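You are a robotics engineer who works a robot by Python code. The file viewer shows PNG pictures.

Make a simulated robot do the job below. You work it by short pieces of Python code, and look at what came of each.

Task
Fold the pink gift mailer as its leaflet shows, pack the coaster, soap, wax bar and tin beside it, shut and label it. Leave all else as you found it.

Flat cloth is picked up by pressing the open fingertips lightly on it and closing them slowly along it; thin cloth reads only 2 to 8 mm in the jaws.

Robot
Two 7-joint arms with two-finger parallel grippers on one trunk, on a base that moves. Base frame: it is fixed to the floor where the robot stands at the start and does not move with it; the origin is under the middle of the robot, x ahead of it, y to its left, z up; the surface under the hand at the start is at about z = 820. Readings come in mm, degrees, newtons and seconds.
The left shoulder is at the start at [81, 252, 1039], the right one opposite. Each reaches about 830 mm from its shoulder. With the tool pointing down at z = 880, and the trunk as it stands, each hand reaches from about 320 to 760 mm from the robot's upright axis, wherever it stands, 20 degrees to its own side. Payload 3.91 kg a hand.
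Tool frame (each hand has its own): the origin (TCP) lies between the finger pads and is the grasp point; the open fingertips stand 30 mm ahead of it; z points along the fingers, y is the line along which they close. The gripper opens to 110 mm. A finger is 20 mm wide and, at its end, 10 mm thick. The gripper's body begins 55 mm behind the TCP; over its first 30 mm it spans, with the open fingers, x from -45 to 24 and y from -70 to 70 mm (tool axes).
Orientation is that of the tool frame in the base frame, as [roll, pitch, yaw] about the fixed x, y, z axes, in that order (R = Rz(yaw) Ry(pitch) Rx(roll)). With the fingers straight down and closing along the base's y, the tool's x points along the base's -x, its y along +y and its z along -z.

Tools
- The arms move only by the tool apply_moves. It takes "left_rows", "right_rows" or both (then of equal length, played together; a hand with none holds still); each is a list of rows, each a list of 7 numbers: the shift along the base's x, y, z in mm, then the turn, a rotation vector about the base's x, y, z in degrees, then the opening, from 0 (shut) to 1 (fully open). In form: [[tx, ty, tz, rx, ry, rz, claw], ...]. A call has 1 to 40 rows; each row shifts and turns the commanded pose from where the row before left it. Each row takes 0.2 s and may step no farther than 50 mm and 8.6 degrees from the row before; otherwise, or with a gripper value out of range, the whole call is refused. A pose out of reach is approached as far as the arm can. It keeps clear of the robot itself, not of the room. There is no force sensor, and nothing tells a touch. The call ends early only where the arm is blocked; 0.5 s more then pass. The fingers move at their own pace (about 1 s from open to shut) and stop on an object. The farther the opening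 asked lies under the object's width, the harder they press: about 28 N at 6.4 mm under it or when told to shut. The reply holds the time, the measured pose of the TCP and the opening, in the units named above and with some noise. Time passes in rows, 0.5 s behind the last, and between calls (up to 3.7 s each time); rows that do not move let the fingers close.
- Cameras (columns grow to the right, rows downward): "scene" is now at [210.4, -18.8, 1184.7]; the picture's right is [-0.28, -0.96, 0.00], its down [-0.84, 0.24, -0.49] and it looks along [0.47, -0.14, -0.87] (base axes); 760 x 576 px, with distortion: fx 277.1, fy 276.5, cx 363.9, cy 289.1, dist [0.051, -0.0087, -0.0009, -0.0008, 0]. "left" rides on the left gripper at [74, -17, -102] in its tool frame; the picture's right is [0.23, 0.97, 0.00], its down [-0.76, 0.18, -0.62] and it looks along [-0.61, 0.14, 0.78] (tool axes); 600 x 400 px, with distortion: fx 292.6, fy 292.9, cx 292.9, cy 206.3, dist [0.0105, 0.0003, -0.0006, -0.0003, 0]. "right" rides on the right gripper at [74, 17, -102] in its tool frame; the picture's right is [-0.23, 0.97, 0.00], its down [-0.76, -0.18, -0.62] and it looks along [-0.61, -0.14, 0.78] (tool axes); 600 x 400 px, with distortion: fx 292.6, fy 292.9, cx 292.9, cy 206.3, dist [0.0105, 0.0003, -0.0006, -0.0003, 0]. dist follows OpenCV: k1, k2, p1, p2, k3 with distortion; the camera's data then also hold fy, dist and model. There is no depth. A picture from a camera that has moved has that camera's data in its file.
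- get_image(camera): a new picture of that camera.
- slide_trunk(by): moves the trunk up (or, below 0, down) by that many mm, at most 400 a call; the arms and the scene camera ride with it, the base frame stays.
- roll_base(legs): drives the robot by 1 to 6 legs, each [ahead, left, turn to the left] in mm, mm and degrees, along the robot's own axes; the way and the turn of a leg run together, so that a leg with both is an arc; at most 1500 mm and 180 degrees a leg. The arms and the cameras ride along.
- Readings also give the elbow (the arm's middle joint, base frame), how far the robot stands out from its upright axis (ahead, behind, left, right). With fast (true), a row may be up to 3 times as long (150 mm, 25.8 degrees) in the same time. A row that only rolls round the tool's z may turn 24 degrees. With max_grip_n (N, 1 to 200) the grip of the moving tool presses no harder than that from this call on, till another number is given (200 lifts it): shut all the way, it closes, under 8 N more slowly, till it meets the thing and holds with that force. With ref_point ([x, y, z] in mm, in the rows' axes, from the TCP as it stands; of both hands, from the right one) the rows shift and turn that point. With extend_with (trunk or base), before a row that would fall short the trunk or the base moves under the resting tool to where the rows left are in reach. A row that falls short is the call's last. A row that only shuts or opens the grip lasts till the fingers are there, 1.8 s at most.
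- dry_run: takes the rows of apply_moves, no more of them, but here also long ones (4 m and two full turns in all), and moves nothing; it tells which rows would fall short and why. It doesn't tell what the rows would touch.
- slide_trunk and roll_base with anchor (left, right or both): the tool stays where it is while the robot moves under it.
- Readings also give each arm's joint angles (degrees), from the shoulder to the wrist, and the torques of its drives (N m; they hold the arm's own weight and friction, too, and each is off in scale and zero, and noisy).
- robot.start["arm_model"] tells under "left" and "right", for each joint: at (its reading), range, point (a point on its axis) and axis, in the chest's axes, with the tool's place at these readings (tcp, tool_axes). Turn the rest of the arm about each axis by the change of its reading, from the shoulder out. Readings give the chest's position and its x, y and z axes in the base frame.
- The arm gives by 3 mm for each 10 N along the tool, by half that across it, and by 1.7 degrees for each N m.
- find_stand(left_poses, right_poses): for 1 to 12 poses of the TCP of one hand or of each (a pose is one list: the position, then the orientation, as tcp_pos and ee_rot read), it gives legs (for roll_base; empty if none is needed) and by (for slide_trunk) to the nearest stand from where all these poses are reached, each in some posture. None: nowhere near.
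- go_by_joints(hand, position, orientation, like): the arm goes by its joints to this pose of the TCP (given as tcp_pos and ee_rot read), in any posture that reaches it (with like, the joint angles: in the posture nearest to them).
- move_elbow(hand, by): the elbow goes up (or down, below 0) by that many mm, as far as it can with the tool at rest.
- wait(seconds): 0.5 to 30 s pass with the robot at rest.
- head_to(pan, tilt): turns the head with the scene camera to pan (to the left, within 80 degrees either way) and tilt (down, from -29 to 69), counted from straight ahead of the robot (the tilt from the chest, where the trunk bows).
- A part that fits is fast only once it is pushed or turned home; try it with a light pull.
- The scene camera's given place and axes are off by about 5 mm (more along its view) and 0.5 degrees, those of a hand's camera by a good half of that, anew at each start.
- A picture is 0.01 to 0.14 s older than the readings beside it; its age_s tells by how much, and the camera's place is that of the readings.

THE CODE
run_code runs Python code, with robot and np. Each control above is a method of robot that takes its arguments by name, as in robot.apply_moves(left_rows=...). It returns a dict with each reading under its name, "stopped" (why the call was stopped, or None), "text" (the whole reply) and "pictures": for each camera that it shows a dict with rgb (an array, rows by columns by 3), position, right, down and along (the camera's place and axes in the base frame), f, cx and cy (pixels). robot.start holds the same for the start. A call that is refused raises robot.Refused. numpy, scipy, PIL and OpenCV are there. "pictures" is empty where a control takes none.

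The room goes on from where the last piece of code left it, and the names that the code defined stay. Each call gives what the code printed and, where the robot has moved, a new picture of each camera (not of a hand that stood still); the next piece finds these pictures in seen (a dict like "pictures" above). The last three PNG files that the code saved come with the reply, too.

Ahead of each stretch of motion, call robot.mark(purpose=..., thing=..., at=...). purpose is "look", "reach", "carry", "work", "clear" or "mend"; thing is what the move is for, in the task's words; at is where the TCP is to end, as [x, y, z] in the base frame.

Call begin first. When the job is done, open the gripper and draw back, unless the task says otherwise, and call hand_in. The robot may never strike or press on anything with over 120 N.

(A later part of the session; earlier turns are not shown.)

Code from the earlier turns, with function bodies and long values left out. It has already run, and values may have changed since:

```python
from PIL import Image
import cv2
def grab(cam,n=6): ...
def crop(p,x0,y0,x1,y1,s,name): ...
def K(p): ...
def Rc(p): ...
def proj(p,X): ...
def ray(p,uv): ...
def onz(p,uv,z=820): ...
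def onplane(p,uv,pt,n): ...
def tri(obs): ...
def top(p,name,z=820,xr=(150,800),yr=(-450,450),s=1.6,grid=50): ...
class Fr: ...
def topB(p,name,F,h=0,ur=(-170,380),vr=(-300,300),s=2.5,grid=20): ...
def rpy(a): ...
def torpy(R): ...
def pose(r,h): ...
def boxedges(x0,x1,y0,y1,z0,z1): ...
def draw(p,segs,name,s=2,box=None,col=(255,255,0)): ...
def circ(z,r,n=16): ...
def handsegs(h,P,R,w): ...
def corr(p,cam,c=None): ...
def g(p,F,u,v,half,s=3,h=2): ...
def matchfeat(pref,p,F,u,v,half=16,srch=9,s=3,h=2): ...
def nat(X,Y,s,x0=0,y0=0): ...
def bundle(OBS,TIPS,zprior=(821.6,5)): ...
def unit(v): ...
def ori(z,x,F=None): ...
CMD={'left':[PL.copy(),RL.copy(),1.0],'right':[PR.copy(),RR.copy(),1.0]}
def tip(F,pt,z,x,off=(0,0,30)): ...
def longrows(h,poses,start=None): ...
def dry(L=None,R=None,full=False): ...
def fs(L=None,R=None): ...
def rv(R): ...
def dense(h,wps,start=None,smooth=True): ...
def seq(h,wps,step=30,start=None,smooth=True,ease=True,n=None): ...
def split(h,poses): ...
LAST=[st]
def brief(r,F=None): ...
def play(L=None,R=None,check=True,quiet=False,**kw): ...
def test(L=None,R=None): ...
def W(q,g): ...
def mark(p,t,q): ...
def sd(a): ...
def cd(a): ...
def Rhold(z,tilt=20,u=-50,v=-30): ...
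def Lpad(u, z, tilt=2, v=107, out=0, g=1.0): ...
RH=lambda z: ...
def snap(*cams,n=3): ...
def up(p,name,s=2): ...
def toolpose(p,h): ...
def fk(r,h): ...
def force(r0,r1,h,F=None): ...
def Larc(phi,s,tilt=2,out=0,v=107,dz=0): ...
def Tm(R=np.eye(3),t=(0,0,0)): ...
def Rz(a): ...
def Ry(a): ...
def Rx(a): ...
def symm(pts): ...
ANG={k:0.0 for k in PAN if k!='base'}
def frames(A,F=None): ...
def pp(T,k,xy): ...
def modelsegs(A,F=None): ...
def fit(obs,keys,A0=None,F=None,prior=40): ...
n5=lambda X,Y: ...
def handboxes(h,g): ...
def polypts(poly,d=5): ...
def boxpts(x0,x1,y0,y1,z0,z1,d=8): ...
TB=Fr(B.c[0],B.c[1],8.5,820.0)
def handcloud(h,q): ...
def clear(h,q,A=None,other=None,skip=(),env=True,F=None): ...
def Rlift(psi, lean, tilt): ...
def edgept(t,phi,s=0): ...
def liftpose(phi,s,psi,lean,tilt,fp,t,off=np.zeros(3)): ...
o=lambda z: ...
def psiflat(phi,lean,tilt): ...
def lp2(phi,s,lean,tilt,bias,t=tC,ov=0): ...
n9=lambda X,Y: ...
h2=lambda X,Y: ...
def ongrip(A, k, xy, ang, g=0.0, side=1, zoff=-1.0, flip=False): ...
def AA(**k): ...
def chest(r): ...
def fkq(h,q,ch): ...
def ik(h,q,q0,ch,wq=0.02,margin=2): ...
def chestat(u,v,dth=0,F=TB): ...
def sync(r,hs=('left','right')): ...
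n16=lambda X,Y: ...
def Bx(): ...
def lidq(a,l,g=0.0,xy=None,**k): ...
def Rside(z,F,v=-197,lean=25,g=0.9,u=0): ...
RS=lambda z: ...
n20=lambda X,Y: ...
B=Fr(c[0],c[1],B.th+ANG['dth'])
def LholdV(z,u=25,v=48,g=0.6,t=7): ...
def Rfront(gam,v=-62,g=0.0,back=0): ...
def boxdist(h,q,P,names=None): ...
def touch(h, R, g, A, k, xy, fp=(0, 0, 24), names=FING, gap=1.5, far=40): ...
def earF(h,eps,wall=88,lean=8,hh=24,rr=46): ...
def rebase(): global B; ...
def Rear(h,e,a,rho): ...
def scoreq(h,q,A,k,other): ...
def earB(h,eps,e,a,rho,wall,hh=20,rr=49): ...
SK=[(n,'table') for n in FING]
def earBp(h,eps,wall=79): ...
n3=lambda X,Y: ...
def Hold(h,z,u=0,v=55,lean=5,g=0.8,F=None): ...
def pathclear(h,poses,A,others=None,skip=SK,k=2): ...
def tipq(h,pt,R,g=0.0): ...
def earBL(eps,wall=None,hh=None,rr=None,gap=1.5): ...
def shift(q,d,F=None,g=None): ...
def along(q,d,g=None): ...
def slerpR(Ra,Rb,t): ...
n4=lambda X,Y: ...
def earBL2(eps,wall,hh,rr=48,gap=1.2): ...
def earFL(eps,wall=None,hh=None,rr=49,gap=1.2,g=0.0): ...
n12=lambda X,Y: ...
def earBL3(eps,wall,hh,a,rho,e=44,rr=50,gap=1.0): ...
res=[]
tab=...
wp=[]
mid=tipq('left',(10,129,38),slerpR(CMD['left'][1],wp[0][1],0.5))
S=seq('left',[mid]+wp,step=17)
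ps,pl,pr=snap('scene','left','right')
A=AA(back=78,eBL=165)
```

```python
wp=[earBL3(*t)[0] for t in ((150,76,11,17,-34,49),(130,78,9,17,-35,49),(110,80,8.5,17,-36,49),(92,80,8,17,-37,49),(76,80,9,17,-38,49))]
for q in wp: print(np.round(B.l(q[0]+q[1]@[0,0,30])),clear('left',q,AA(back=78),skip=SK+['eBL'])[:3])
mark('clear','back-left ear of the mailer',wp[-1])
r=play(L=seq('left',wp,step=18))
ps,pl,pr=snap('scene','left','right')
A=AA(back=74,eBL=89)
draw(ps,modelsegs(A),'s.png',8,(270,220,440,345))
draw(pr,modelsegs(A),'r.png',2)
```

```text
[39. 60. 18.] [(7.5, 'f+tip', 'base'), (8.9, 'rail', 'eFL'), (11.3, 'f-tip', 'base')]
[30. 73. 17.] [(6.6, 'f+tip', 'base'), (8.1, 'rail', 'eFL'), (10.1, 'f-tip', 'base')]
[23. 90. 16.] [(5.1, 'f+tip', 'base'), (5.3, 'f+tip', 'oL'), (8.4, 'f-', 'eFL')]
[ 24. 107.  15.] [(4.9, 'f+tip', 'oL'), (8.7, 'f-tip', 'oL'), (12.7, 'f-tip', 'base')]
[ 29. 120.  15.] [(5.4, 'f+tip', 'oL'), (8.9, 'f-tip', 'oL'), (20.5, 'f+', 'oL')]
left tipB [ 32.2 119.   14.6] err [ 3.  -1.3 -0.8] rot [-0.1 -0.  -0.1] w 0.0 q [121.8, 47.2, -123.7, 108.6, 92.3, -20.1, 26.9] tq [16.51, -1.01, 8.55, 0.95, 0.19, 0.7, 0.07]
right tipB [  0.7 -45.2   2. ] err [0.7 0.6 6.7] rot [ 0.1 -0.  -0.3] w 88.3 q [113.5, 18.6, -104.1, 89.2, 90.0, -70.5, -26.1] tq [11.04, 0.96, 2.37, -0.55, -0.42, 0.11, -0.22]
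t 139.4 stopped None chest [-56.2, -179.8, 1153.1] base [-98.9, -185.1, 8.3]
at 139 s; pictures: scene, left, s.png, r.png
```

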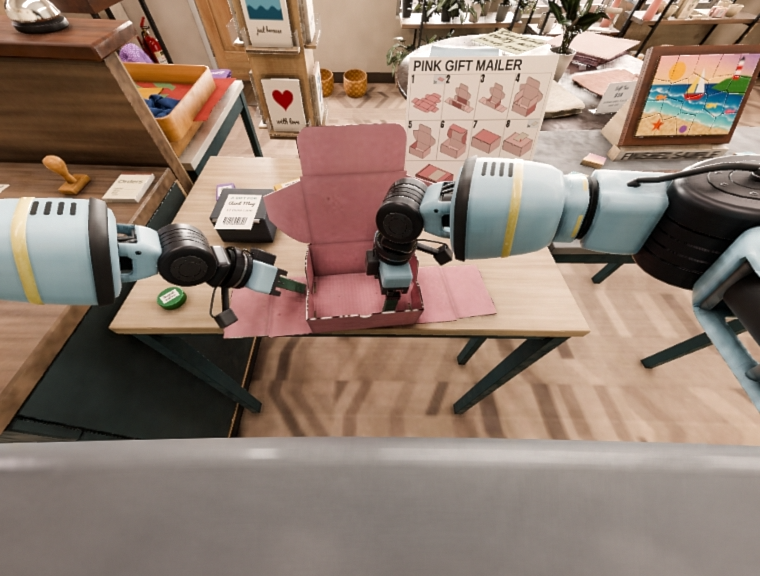

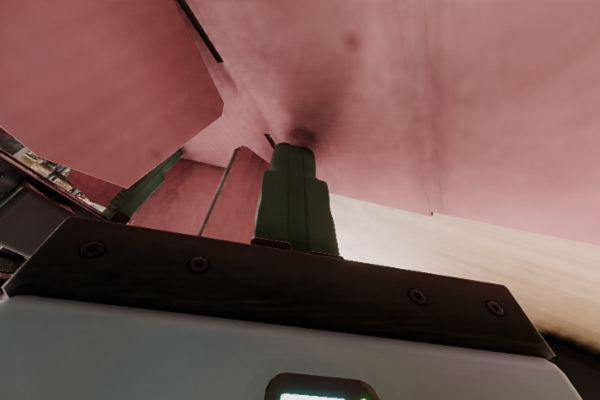

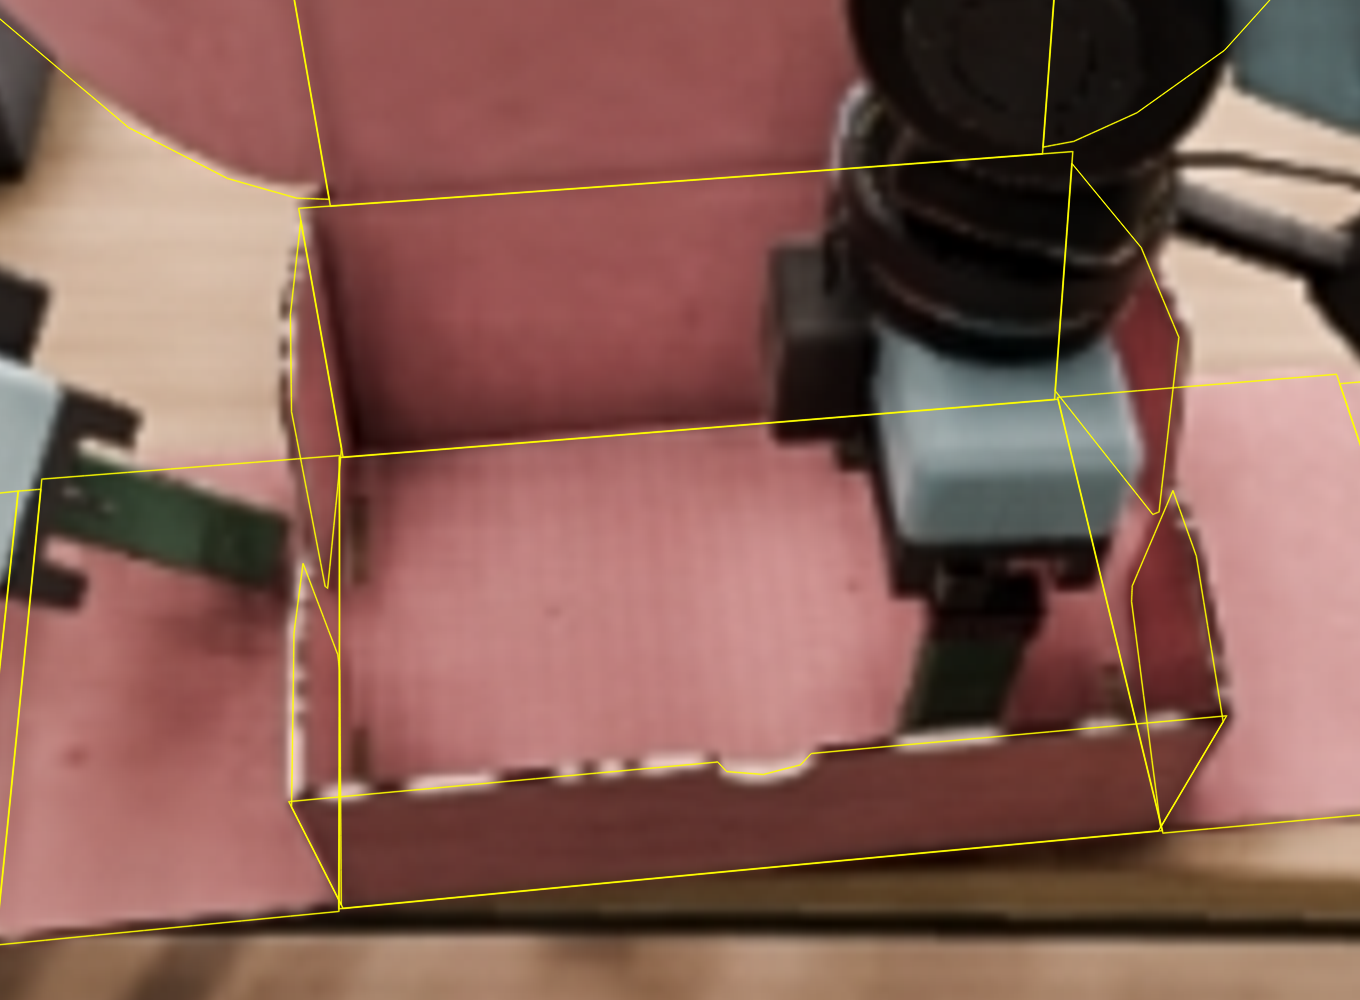

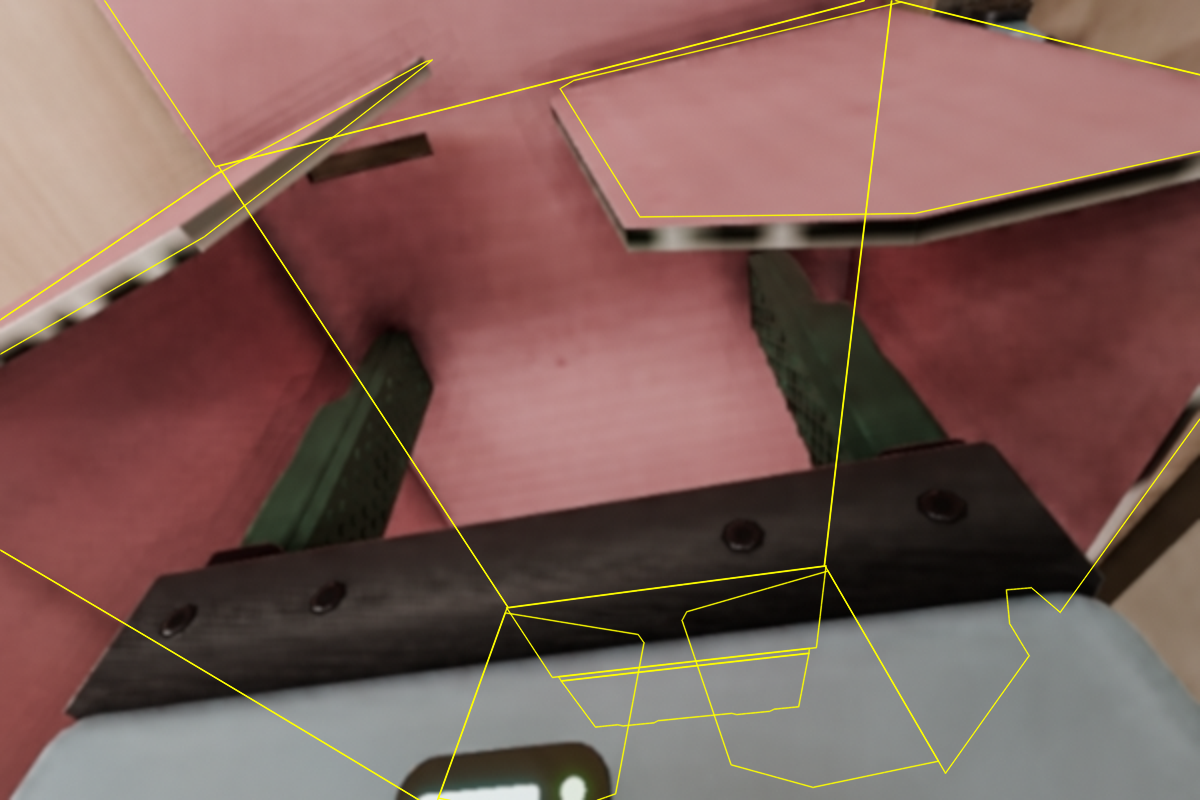

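```python
ANG.update(back=74,eBL=88.5)
def Rv(h,lean,tilt,yaw=0):
    # camera toward the robot, fingers spread along v; lean = wrist outward, tilt = wrist toward the robot
    s=-1 if h=='right' else 1
    return B.R@Rz(yaw)@Ry(-tilt)@Rx(-s*lean)@ori((0,0,-1),(-1,0,0))
def eartop(gam,dz,r=35,R=None):
    R=Rv('left',6,14) if R is None else R
    P=pp(frames(AA(back=gam)),'eBL',(r,-(75-2.5*r/41)))[0]
    return (P+[0,0,dz]-R@np.array([9.0,0,30]),R,0.0)
print(np.round(Rv('left',6,14).T@B.R,2))
for g in(74,80,87):
    q=eartop(g,0);print(g,np.round(B.l(q[0]+q[1]@[9,0,30]),1),clear('left',q,AA(back=g),other=Hold('right',3),skip=SK)[:6])
qp=eartop(74,10)
c=tuple(CMD['left'])
Lw=[tipq('left',(38,126,50),slerpR(c[1],qp[1],0.3)),tipq('left',(52,120,88),slerpR(c[1],qp[1],0.7)),qp]
SL=seq('left',Lw,step=32)
pathclear('left',SL,AA(),[Hold('right',3)],k=2)
test(L=SL+[eartop(74,-3),eartop(87,-3)])
```

```text
[[-0.97  0.   -0.24]
 [ 0.03  0.99 -0.1 ]
 [ 0.24 -0.1  -0.96]]
74 [58.  99.6 81.3] [(0.0, 'f+tip', 'eBL'), (-0.0, 'f-tip', 'eBL'), (18.3, 'f+tip', 'wL'), (18.5, 'f-tip', 'wL'), (18.7, 'f-tip', 'lid'), (19.0, 'f+tip', 'back')]
80 [49.7 99.7 79.4] [(-0.0, 'f+tip', 'eBL'), (0.0, 'f-tip', 'eBL'), (17.6, 'f+tip', 'wL'), (17.6, 'f-tip', 'wL'), (17.8, 'f+tip', 'back'), (17.8, 'f-tip', 'back')]
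87 [40.4 99.9 76.2] [(-0.0, 'f+tip', 'eBL'), (0.0, 'f-tip', 'eBL'), (8.2, 'plug', 'wL'), (8.7, 'plug', 'lid'), (16.2, 'plug', 'tuck'), (16.8, 'f-tip', 'back')]
0 [ 31. 122.  21.] 0.0 [(10.9, 'f+tip', 'oL'), (11.0, 'f-tip', 'eBL')]
1 [ 34. 124.  34.] 0.0 [(13.2, 'f-tip', 'eBL'), (20.9, 'f+tip', 'eBL')]
2 [ 38. 126.  49.] 0.0 [(14.9, 'f-tip', 'eBL'), (21.3, 'f-', 'eBL')]
3 [ 42. 126.  65.] 0.0 [(14.7, 'f-tip', 'eBL'), (23.5, 'f+tip', 'eBL')]
4 [ 47. 123.  80.] 0.0 [(12.9, 'f-tip', 'eBL'), (21.8, 'f+tip', 'eBL')]
5 [ 52. 120.  88.] 0.0 [(13.1, 'f-tip', 'eBL'), (20.7, 'f+tip', 'eBL')]
6 [ 59. 112.  92.] 0.0 [(9.5, 'f-tip', 'eBL'), (14.9, 'f+tip', 'eBL')]
7 [ 64. 104.  93.] 0.0 [(9.0, 'f-tip', 'eBL'), (9.6, 'f+tip', 'eBL')]
8 [ 67. 100.  93.] 0.0 [(9.3, 'f+tip', 'eBL'), (9.3, 'f-tip', 'eBL')]
11 every row is in reach
at 139 s; pictures: scene
```

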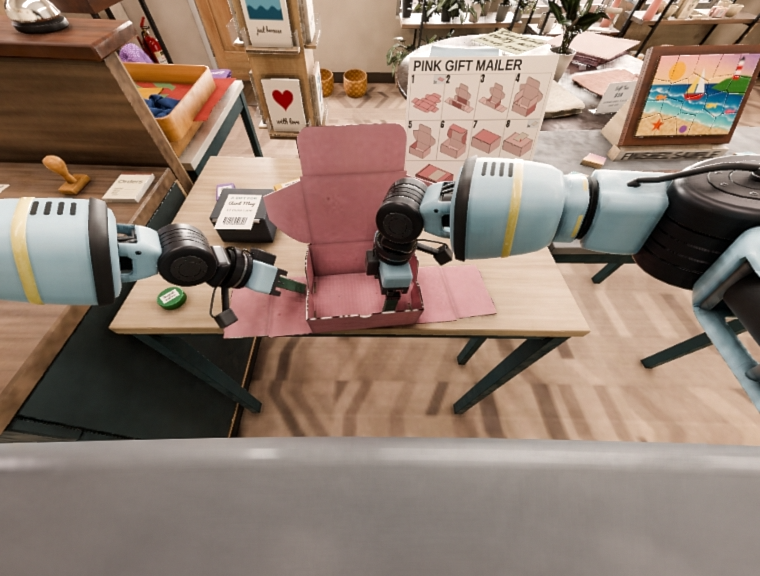

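```python
mark('reach','back wall of the mailer (by the top of its left ear)',qp)
r=play(L=SL)
ps,pl,pr=snap('scene','left','right')
draw(pl,modelsegs(ANG),'l.png',2)
crop(pl,200,20,420,240,5,'l2.png')
```

```text
left tipB [68.7 98.4 92.3] err [ 2.  -1.2 -1.2] rot [-0.1 -0.1 -0. ] w 0.0 q [135.4, 26.6, -119.6, 100.0, 91.1, -58.0, 78.6] tq [18.61, -0.51, 8.32, -1.6, -0.07, 0.25, 0.12]
right tipB [  0.8 -45.2   2. ] err [0.8 0.6 6.7] rot [ 0.1 -0.  -0.3] w 88.3 q [113.6, 18.5, -104.4, 89.2, 90.2, -70.2, -26.2] tq [11.62, 1.32, 2.36, -0.04, -0.45, 0.1, -0.15]
t 141.5 stopped None chest [-56.2, -180.0, 1153.5] base [-98.9, -185.1, 8.3]
at 142 s; pictures: scene, left, l.png, l2.png
```

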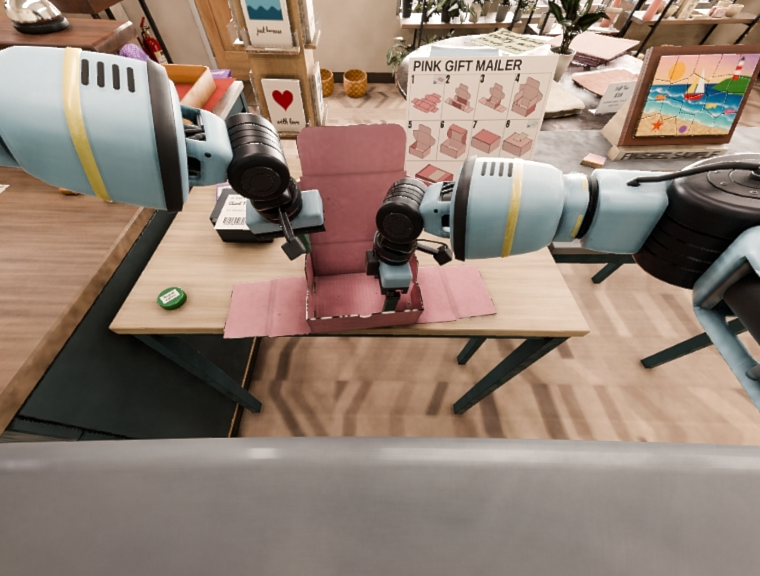

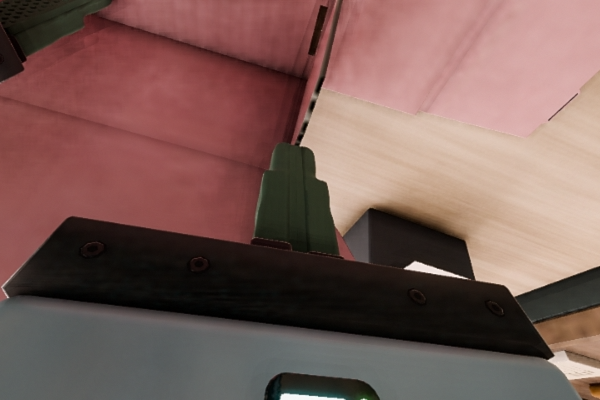

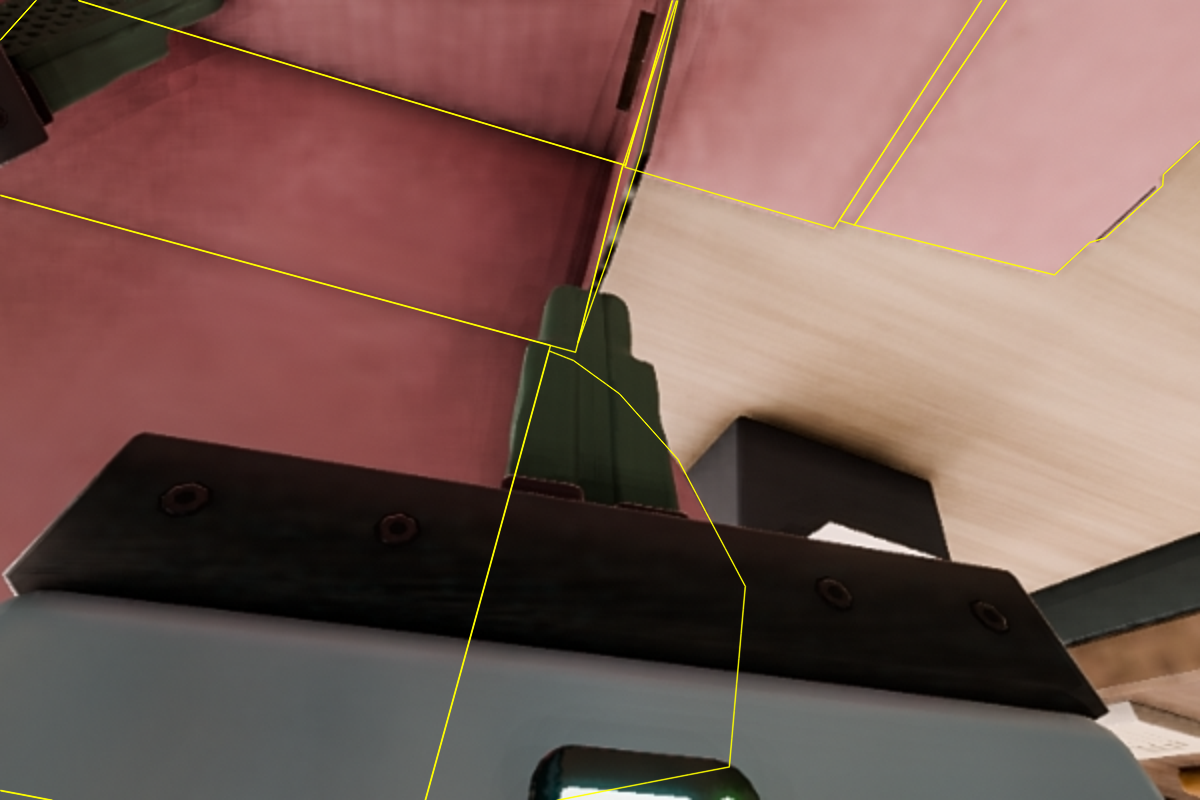

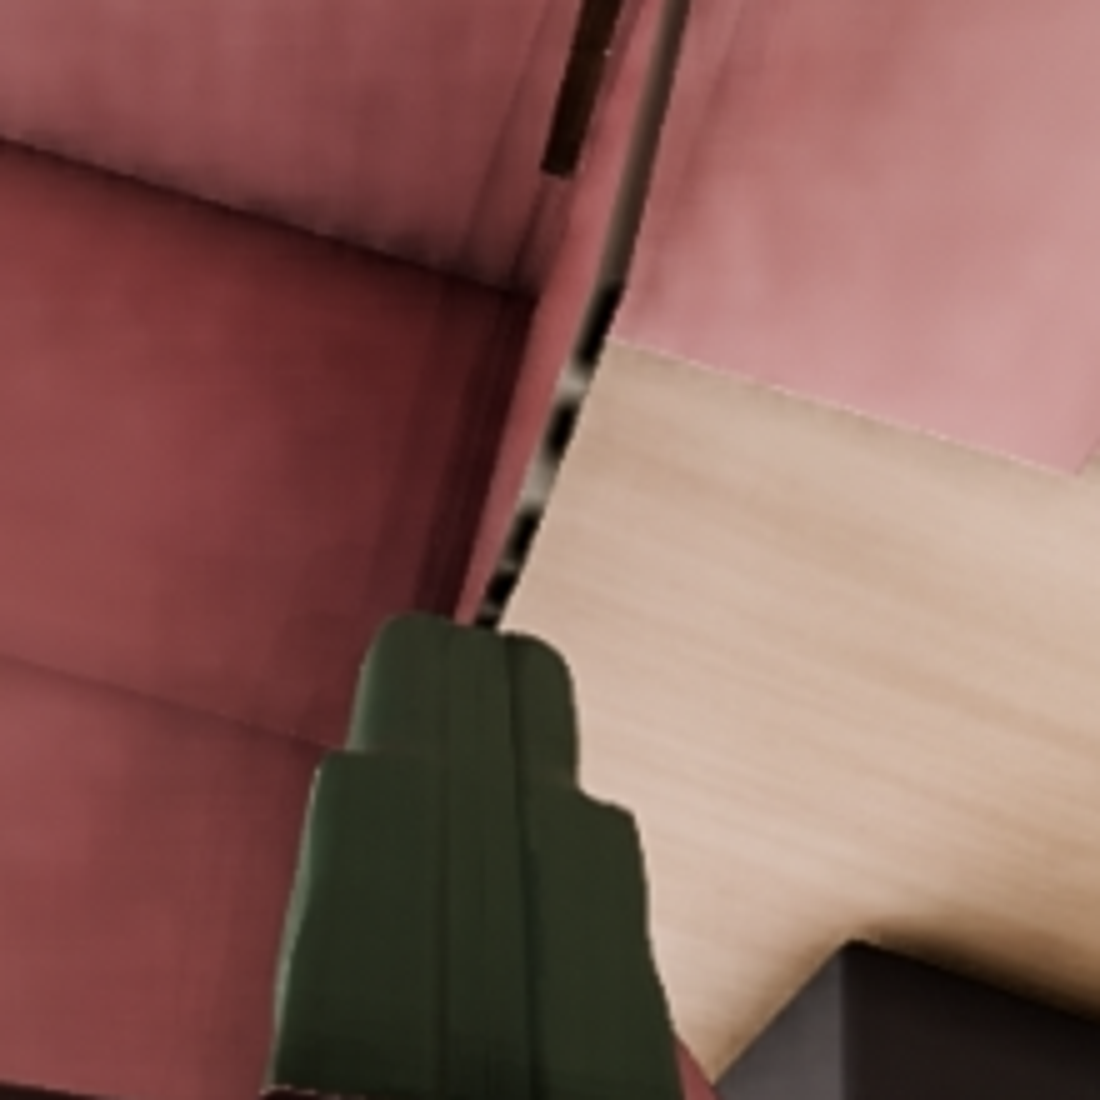

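```python
S=[eartop(74,4),eartop(74,-1),eartop(74.5,-3)]+[eartop(g,-3) for g in(77,80,83,85.5,86.5)]
mark('work','back wall of the mailer',S[-1])
r0=LAST[0]
r=play(L=S)
print(force(r0,r,'left'))
ps,pl,pr=snap('scene','left','right')
draw(pr,modelsegs(AA(back=86)),'r.png',2)
draw(pl,modelsegs(AA(back=86)),'l.png',2)
```

```text
left tipB [50.3 97.9 78.6] err [ 0.4 -1.7  2.9] rot [-0.5 -0.2 -0. ] w 0.0 q [134.7, 27.2, -120.0, 104.0, 87.8, -57.3, 83.0] tq [12.74, -0.66, 3.69, -1.43, -0.56, 0.28, 0.07]
right tipB [  0.7 -45.1   2.1] err [0.7 0.6 6.8] rot [ 0.2 -0.1 -0.3] w 88.3 q [113.6, 18.5, -104.4, 89.0, 90.2, -70.2, -26.4] tq [11.01, 0.64, 2.5, 0.26, -0.03, -0.14, -0.19]
t 143.4 stopped None chest [-56.8, -180.3, 1153.3] base [-98.9, -185.1, 8.3]
[  5.2  -1.6 -15.3]
at 143 s; pictures: scene, left, r.png, l.png
```

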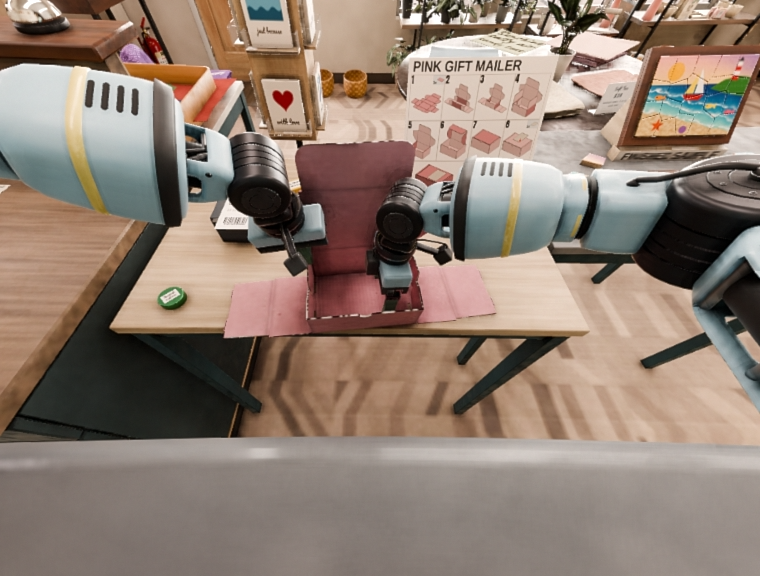

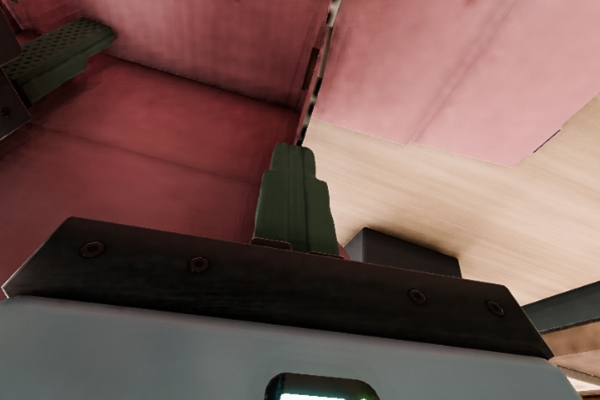

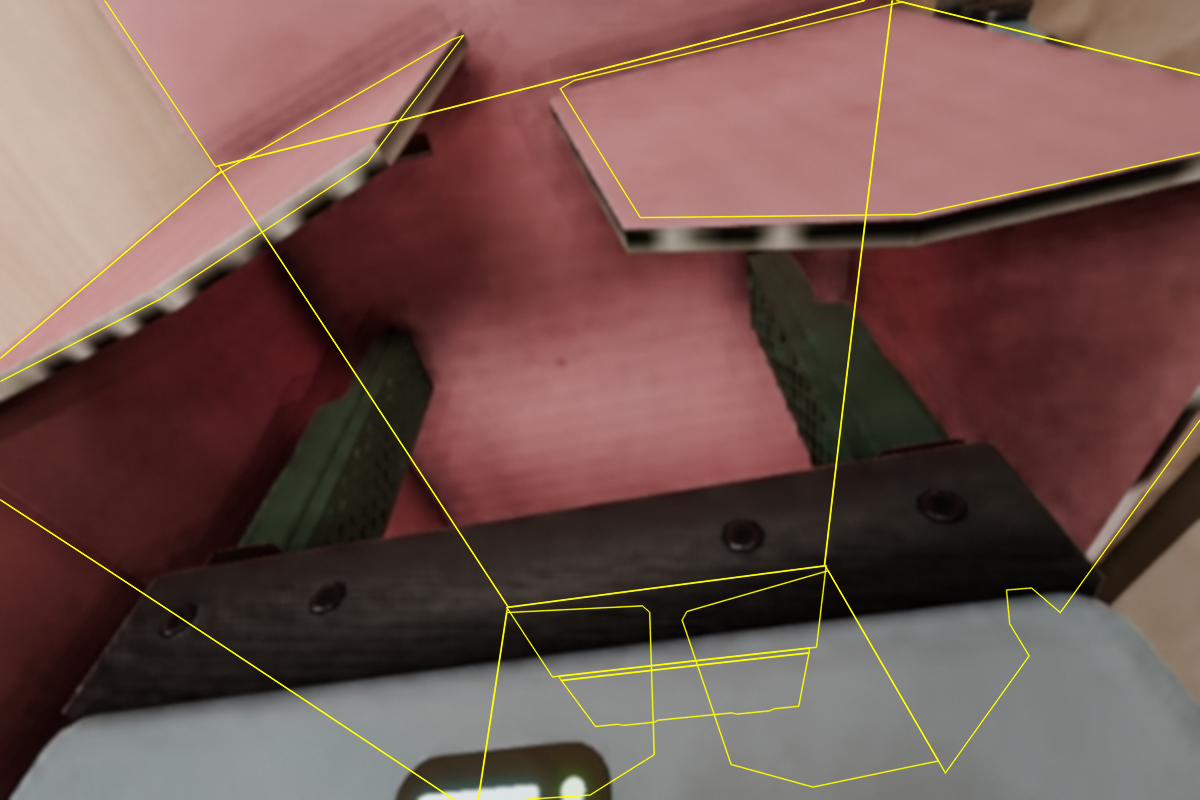

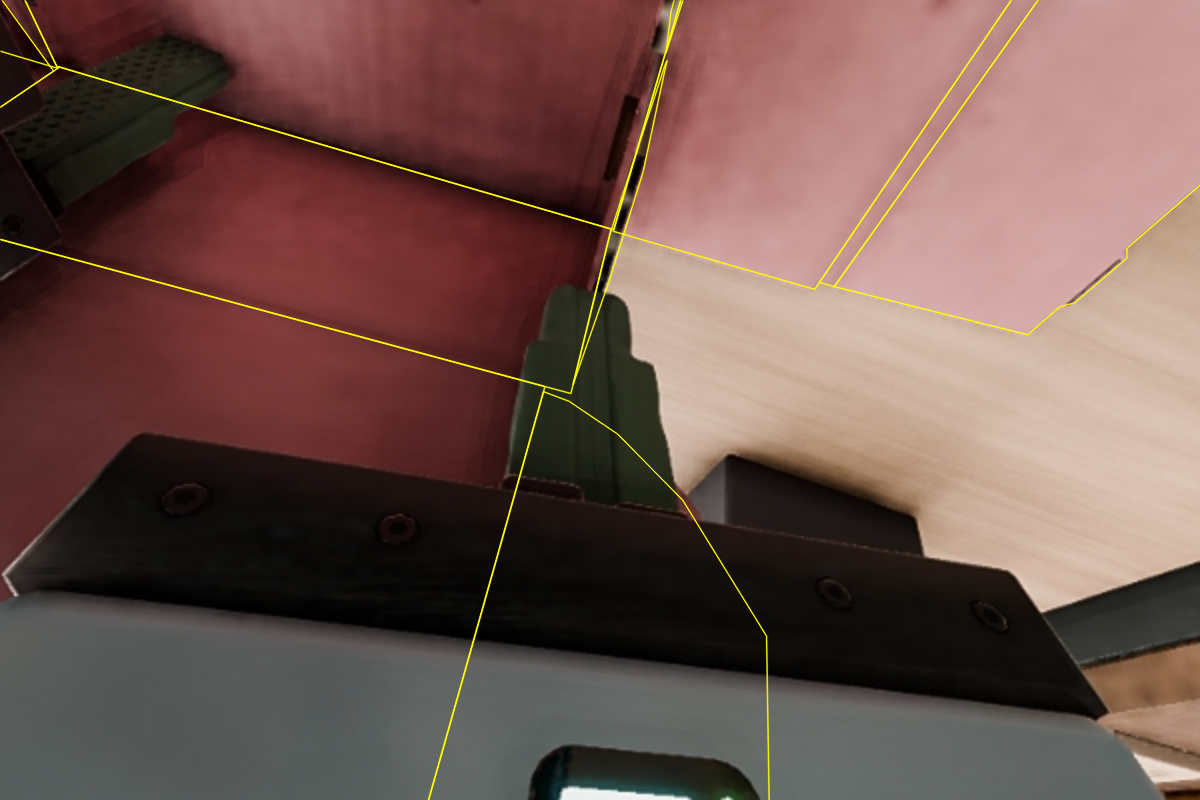

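```python
from scipy.optimize import minimize
def rbox(X,lo,hi,r):
    c=(np.array(lo)+hi)/2;h=(np.array(hi)-lo)/2-r;d=np.abs(X-c)-h
    return np.linalg.norm(np.maximum(d,0),axis=-1)+np.minimum(d.max(-1),0)-r
def fsdf(X,w):
    # X: tool (y,z); w: half opening
    Y=np.stack([np.abs(X[...,0]),X[...,1]],-1)
    a=np.maximum(rbox(Y,(w-10,-20),(w+10,30),4.5),w-Y[...,0]);b=rbox(Y,(w,-58),(w+15,5),1);c=rbox(Y,(-68,-100),(68,-55),2)
    return np.minimum(np.minimum(a,b),c)
def hand2(k):
    v,z,ln,op=k;w=op/2;zt=np.array([-sd(ln),-cd(ln)]);yt=np.array([cd(ln),-sd(ln)])
    return np.array([v,z])+yt*(w+5)-zt*30,yt,zt,w
SEGS=[np.linspace(8,80.5,37),np.linspace(1.5,6,4),np.linspace(1.5,80,54)];LEN=[80.5,6,80]
def chain(q):
    p=np.array([101.0,1.6]);a=0;out=[]
    for i in range(3):
        a+=q[i];d=np.array([cd(a),sd(a)]);out.append(p+SEGS[i][:,None]*d);p=p+LEN[i]*d
    return np.vstack(out)
def simside(keys,mu=0.8,yl=66,fr=9,step=1.5,q0=(0,0,0),stop=91.5):
    keys=np.array(keys,float);dl=np.r_[0,np.cumsum(np.abs(np.diff(keys,axis=0)).max(1))]
    ts=np.arange(0,dl[-1]+step,step);K=np.stack([np.interp(ts,dl,keys[:,i]) for i in range(4)],1)
    q=np.array(q0,float);ref=np.zeros(3);out=[];KP=60.0;Xp=None;N=np.zeros(len(chain(q)));Tn=np.zeros((len(N),2))
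    for k in K:
        o,yt,zt,w=hand2(k);M=np.c_[yt,zt]
        loc=lambda q:(chain(q)-o)@M
        qp=q.copy()
        def rel(X): return np.stack([X[:,0]-np.sign(X[:,0])*w,X[:,1]],1)
        def E(q):
            P=chain(q);X=(P-o)@M;d=np.maximum(0,1.2-fsdf(X,w))
            e=0.5*((q-ref)**2).sum()+fr*np.sqrt((q-qp)**2+0.01).sum()+0.5*KP*(d**2).sum()+20*max(0,q[0]-stop)**2+20*(np.minimum(0,q+10)**2).sum()
            e+=0.5*KP*3*(np.minimum(0,P[:,1]-1.6)**2).sum()+50*max(0,q[1]+q[2]-180)**2
            if Xp is not None: e+=mu*(N*np.sqrt((((rel(X)-Xp)*Tn).sum(1))**2+0.01)).sum()
            return e
        for it in range(2):
            q=minimize(E,q,method='BFGS',options=dict(maxiter=25)).x
            X=loc(q);s=fsdf(X,w);N=0.5*N*(it>0)+(0.5 if it else 1)*KP*np.maximum(0,1.2-s)
            g=np.stack([fsdf(X+[.05,0],w)-s,fsdf(X+[0,.05],w)-s],1);g/=np.linalg.norm(g,axis=1)[:,None]+1e-9;Tn=np.c_[-g[:,1],g[:,0]]
        Xp=rel(X);ref=np.maximum(ref,q-yl)
        out.append((k,q.copy(),N.sum()*57.3/57.3,np.argmax(N) if N.max()>0 else -1))
    return out
def showsim(out,name,every=14):
    sc=2.2;im=np.full((560,1000,3),255,np.uint8);f=lambda P:np.round(np.c_[(P[:,0]+20)*sc,480-P[:,1]*sc]).astype(np.int32)
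    cv2.line(im,(0,480),(1000,480),(0,0,0),1);cv2.polylines(im,[f(np.array([[98.5,4],[98.5,79.5]]))],False,(0,150,0),2)
    for j,(k,q,n,i) in enumerate(out):
        if j%every and j!=len(out)-1: continue
        c=tuple(int(x) for x in cv2.applyColorMap(np.uint8([[255*j//len(out)]]),cv2.COLORMAP_JET)[0,0]);o,yt,zt,w=hand2(k)
        cv2.polylines(im,[f(np.vstack([[101,1.6],chain(q)]))],False,c,2)
        for sg in(-1,1):
            pl_=np.array([(w,-55),(w,30),(w+7,30),(w+10,26),(w+10,5),(w+15,5),(w+15,-55)])*[sg,1];cv2.polylines(im,[f(o+pl_[:,:1]*yt+pl_[:,1:]*zt)],False,c,1)
        print(np.round(k),np.round(q),round(n),i)
    Image.fromarray(im).save(name)
KEYS=[(258,-18,40,0),(250,20,42,0),(228,55,45,10),(190,78,46,35),(150,92,46,55),(112,104,46,55),(85,108,46,55),(64,102,42,55),(50,88,22,55),(45,66,3,55),(55,48,0,43),(75,38,0,23),(89,36,0,9)]
import time;t=time.time()
out=simside(KEYS);showsim(out,'sim.png');print(time.time()-t)
```

```text
[258. -18.  40.   0.] [0. 0. 0.] 5 94
[254.   3.  41.   0.] [7. 2. 1.] 52 94
[247.  24.  42.   1.] [9. 6. 6.] 97 94
[234.  45.  44.   7.] [ 8. 16. 16.] 106 94
[217.  62.  45.  17.] [10. 24. 23.] 27 79
[196.  74.  46.  31.] [23. 24. 23.] 32 70
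[175.  83.  46.  42.] [33. 29. 26.] 54 65
[154.  91.  46.  53.] [42. 36. 31.] 69 63
[133.  97.  46.  55.] [53. 38. 33.] 65 61
[112. 104.  46.  55.] [66. 36. 31.] 45 61
[ 91. 107.  46.  55.] [79. 33. 28.] 48 58
[ 70. 104.  43.  55.] [91. 32. 27.] 69 58
[54. 92. 27. 55.] [95. 45. 34.] 114 62
[46. 72.  8. 55.] [93. 58. 47.] 120 69
[53. 51.  0. 45.] [90. 72. 60.] 114 74
[73. 39.  0. 25.] [89. 79. 79.] 227 72
[89. 36.  0.  9.] [89. 84. 96.] 195 72
10.797089338302612
at 143 s; pictures: sim.png
```

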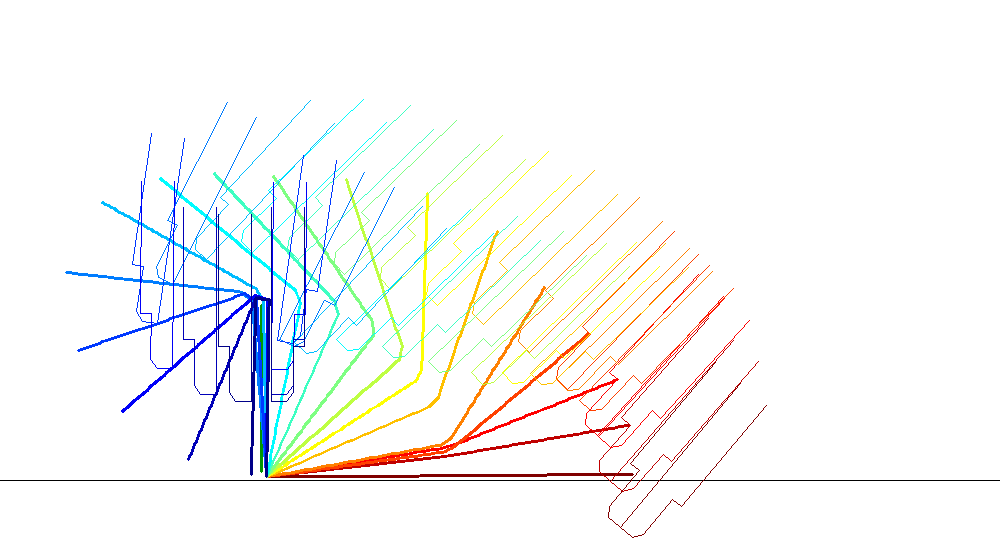

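```python
rebase()
ANG.update(back=82,eBL=90)
KEYS=[(258,-18,39,0),(254,22,42,0),(234,60,45,8),(194,84,46,28),(152,96,46,42),(114,104,46,42),(88,106,46,42),(73,103,44,42),(62,90,28,42),(59,72,10,40),(66,54,2,32),(79,43,0,19),(88.5,41,0,9.5)]
for mu in(0.4,1.1):
    print('mu',mu);out=simside(KEYS,mu=mu,yl=70);showsim(out,'sim.png',every=16)
def sidepose(h,k,u,tilt):
    s=-1 if h=='right' else 1;v,z,ln,op=k;R=Rv(h,ln,tilt);sy=np.sign(R[:,1]@B.R[:,1])*s
    return (B.w([u,s*v,z])-R@np.array([0,-sy*(op/2+5),30]),R,op/110)
US=[-60,-59,-57,-53,-49,-46,-45,-45,-45,-45,-45,-45,-45];TS=[12,11,9,7,5,4,3,3,2,1,0,0,0]
WP=[sidepose('left',k,u,t) for k,u,t in zip(KEYS,US,TS)]
for q in WP: print(np.round(B.l(q[0])),clear('left',q,AA(),other=Hold('right',3),skip=SK+['oL','sL','iL'])[:3])
```

```text
B [-24.3   1.9   0. ] 6.1
mu 0.4
[258. -18.  39.   0.] [1. 0. 0.] 5 94
[256.   6.  41.   0.] [7. 2. 1.] 6 94
[250.  30.  43.   2.] [13.  4.  3.] 11 94
[237.  54.  45.   7.] [19.  7.  6.] 10 94
[216.  71.  45.  17.] [18. 20. 19.] 19 94
[192.  85.  46.  29.] [31. 20. 19.] 24 71
[168.  91.  46.  37.] [44. 20. 19.] 38 62
[144.  98.  46.  42.] [57. 22. 20.] 55 57
[120. 103.  46.  42.] [71. 23. 20.] 48 55
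[ 96. 105.  46.  42.] [84. 23. 20.] 43 55
[ 72. 102.  43.  42.] [93. 31. 22.] 85 54
[60. 81. 19. 41.] [93. 55. 43.] 147 59
[65. 57.  3. 33.] [89. 74. 61.] 180 66
[87. 41.  0. 11.] [89. 99. 76.] 246 67
[88. 41.  0. 10.] [ 89. 100.  78.] 261 67
mu 1.1
[258. -18.  39.   0.] [1. 0. 0.] 5 94
[256.   6.  41.   0.] [7. 2. 1.] 4 94
[250.  30.  43.   2.] [12.  5.  4.] 21 94
[237.  54.  45.   7.] [19.  8.  7.] 10 94
[216.  71.  45.  17.] [16. 21. 20.] 40 79
[192.  85.  46.  29.] [26. 26. 24.] 38 74
[168.  91.  46.  37.] [31. 35. 32.] 52 71
[144.  98.  46.  42.] [41. 41. 37.] 60 70
[120. 103.  46.  42.] [53. 43. 38.] 57 65
[ 96. 105.  46.  42.] [69. 41. 38.] 110 34
[ 72. 102.  43.  42.] [85. 38. 35.] 140 30
[60. 81. 19. 41.] [91. 55. 46.] 145 61
[65. 57.  3. 33.] [91. 79. 57.] 132 64
[87. 41.  0. 11.] [ 89. 106.  69.] 358 66
[88. 41.  0. 10.] [ 89. 107.  70.] 385 66
[-64. 281.   2.] [(-3.3, 'rail', 'table'), (10.6, 'body', 'table'), (40.1, 'cam', 'table')]
[-63. 278.  41.] [(31.5, 'rail', 'table'), (45.0, 'body', 'table'), (77.8, 'cam', 'table')]
[-59. 262.  75.] [(61.8, 'rail', 'table'), (74.9, 'body', 'table'), (108.6, 'neck', 'table')]
[-54. 229.  91.] [(77.6, 'rail', 'table'), (90.6, 'body', 'table'), (91.3, 'f-tip', 'eFL')]
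[-49. 192.  98.] [(53.1, 'f-tip', 'eFL'), (57.5, 'f-tip', 'front'), (75.6, 'f-', 'eFL')]
[-46. 154. 106.] [(27.4, 'f-tip', 'eFL'), (38.5, 'f-tip', 'front'), (47.1, 'f+tip', 'eFL')]
[-45. 128. 108.] [(21.1, 'f+tip', 'eFL'), (23.8, 'f-tip', 'eFL'), (34.8, 'f+tip', 'front')]
[-45. 113. 107.] [(7.4, 'f+tip', 'eFL'), (26.3, 'f+', 'eFL'), (28.5, 'f+tip', 'front')]
[-45.  99. 104.] [(4.2, 'f+tip', 'eFL'), (18.8, 'f+', 'eFL'), (26.5, 'f+tip', 'front')]
[-45.  89.  97.] [(4.1, 'f+tip', 'eFL'), (12.1, 'f+', 'eFL'), (25.3, 'f+tip', 'front')]
[-45.  88.  83.] [(3.6, 'f+tip', 'eFL'), (4.4, 'f+', 'eFL'), (23.2, 'f+tip', 'front')]
[-45.  93.  73.] [(3.4, 'f+tip', 'eFL'), (3.5, 'f+', 'eFL'), (15.2, 'f-', 'eFL')]
[-45.  98.  71.] [(3.4, 'f+tip', 'eFL'), (3.5, 'f+', 'eFL'), (5.7, 'f-', 'eFL')]
at 143 s; pictures: sim.png
```

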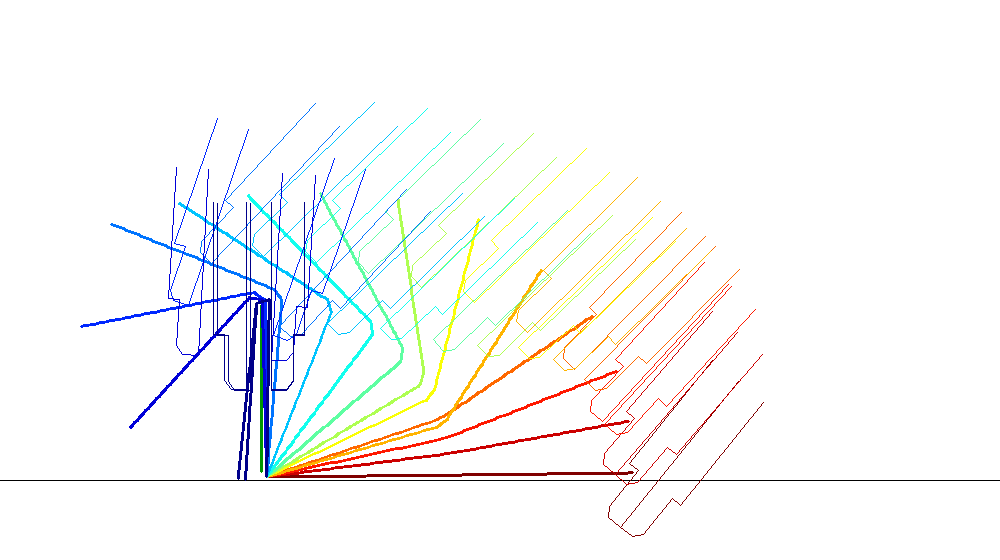

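```python
c=tuple(CMD['left'])
def eartopB(g,dz): return eartop(g,dz)
rel=[shift(c,(1.5,0,1.5)),shift(c,(3,0,3)),shift(c,(4.5,0,5)),shift(c,(5,0,8))]
q0=WP[0];ny=q0[1][:,1]*np.sign(q0[1][:,1]@B.R[:,1])
qh=(q0[0]+ny*3.5,q0[1],0.0);qpre=along(qh,-38)
Lw=[tipq('left',(40,118,98),slerpR(c[1],q0[1],0.15)),tipq('left',(-25,235,80),slerpR(c[1],q0[1],0.7)),tipq('left',(-64,292,38),q0[1]),qpre]
SL=rel+seq('left',Lw,start=rel[-1],step=38)
pathclear('left',SL,AA(),[Hold('right',3)],k=2)
test(L=SL+WP)
mark('reach','left side wall of the mailer',qpre)
r=play(L=SL,R=[shift(tuple(CMD['right']),(0,0,-1.2))])
ps,pl,pr=snap('scene','left','right')
edge=[(TB.w([-94.5,-400,0]),TB.w([-94.5,450,0]),(0,255,0))]
draw(pl,modelsegs(ANG)+edge,'l.png',2)
draw(pr,modelsegs(ANG),'r.png',2)
draw(ps,modelsegs(ANG)+edge,'s.png',4,(200,110,520,380))
```

```text
0 [ 49. 101.  77.] 0.0 [(-1.3, 'f-tip', 'eBL'), (1.1, 'f+tip', 'eBL')]
1 [ 51. 101.  79.] 0.0 [(-1.2, 'f-tip', 'eBL'), (1.0, 'f+tip', 'eBL')]
2 [ 52. 101.  81.] 0.0 [(0.0, 'f-tip', 'eBL'), (0.9, 'f+tip', 'eBL')]
3 [ 53. 101.  84.] 0.0 [(2.8, 'f+tip', 'eBL'), (2.8, 'f-tip', 'eBL')]
4 [ 47. 108.  92.] 0.0 [(11.8, 'f-tip', 'eBL'), (13.6, 'f+tip', 'eBL')]
5 [ 35. 126.  98.] 0.0 [(27.1, 'f-tip', 'eBL'), (32.7, 'f+tip', 'eBL')]
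6 [ 19. 155.  96.] 0.0 [(51.4, 'f-tip', 'eBL'), (55.8, 'f-tip', 'wL')]
7 [  3. 185.  91.] 0.0 [(79.6, 'plug', 'wL'), (80.1, 'f-tip', 'eFL')]
8 [-13. 215.  85.] 0.0 [(77.3, 'f+tip', 'iL'), (81.5, 'f-tip', 'iL')]
9 [-29. 242.  78.] 0.0 [(69.1, 'f+tip', 'iL'), (74.0, 'f-tip', 'iL')]
10 [-50. 273.  63.] 0.0 [(56.6, 'f+tip', 'iL'), (60.1, 'f-tip', 'iL')]
11 [-64. 292.  42.] 0.0 [(47.9, 'f+tip', 'iL'), (48.0, 'f-tip', 'iL')]
12 [-64. 291.  19.] 0.0 [(30.2, 'f-tip', 'iL'), (31.7, 'f+tip', 'iL')]
13 [-65. 289.   6.] 0.0 [(19.4, 'f-tip', 'iL'), (23.4, 'rail', 'table')]
27 every row is in reach
left tipB [-64.2 287.6   2.9] err [ 0.8 -0.9 -2.8] rot [-0.1 -0.1 -0.1] w 0.0 q [121.0, 81.8, -124.9, 120.4, 109.1, -31.5, 19.0] tq [9.41, -1.19, 7.45, 2.27, 0.29, 0.42, 0.12]
right tipB [  0.6 -44.7   2. ] err [0.7 0.6 7.9] rot [ 0.1  0.  -0.3] w 88.3 q [113.9, 18.5, -104.4, 89.3, 90.2, -70.4, -26.1] tq [10.45, 0.62, 2.26, -1.02, -0.64, 0.39, -0.25]
t 146.6 stopped None chest [-55.9, -180.2, 1153.6] base [-98.9, -185.1, 8.3]
at 147 s; pictures: scene, left, l.png, r.png, s.png
```

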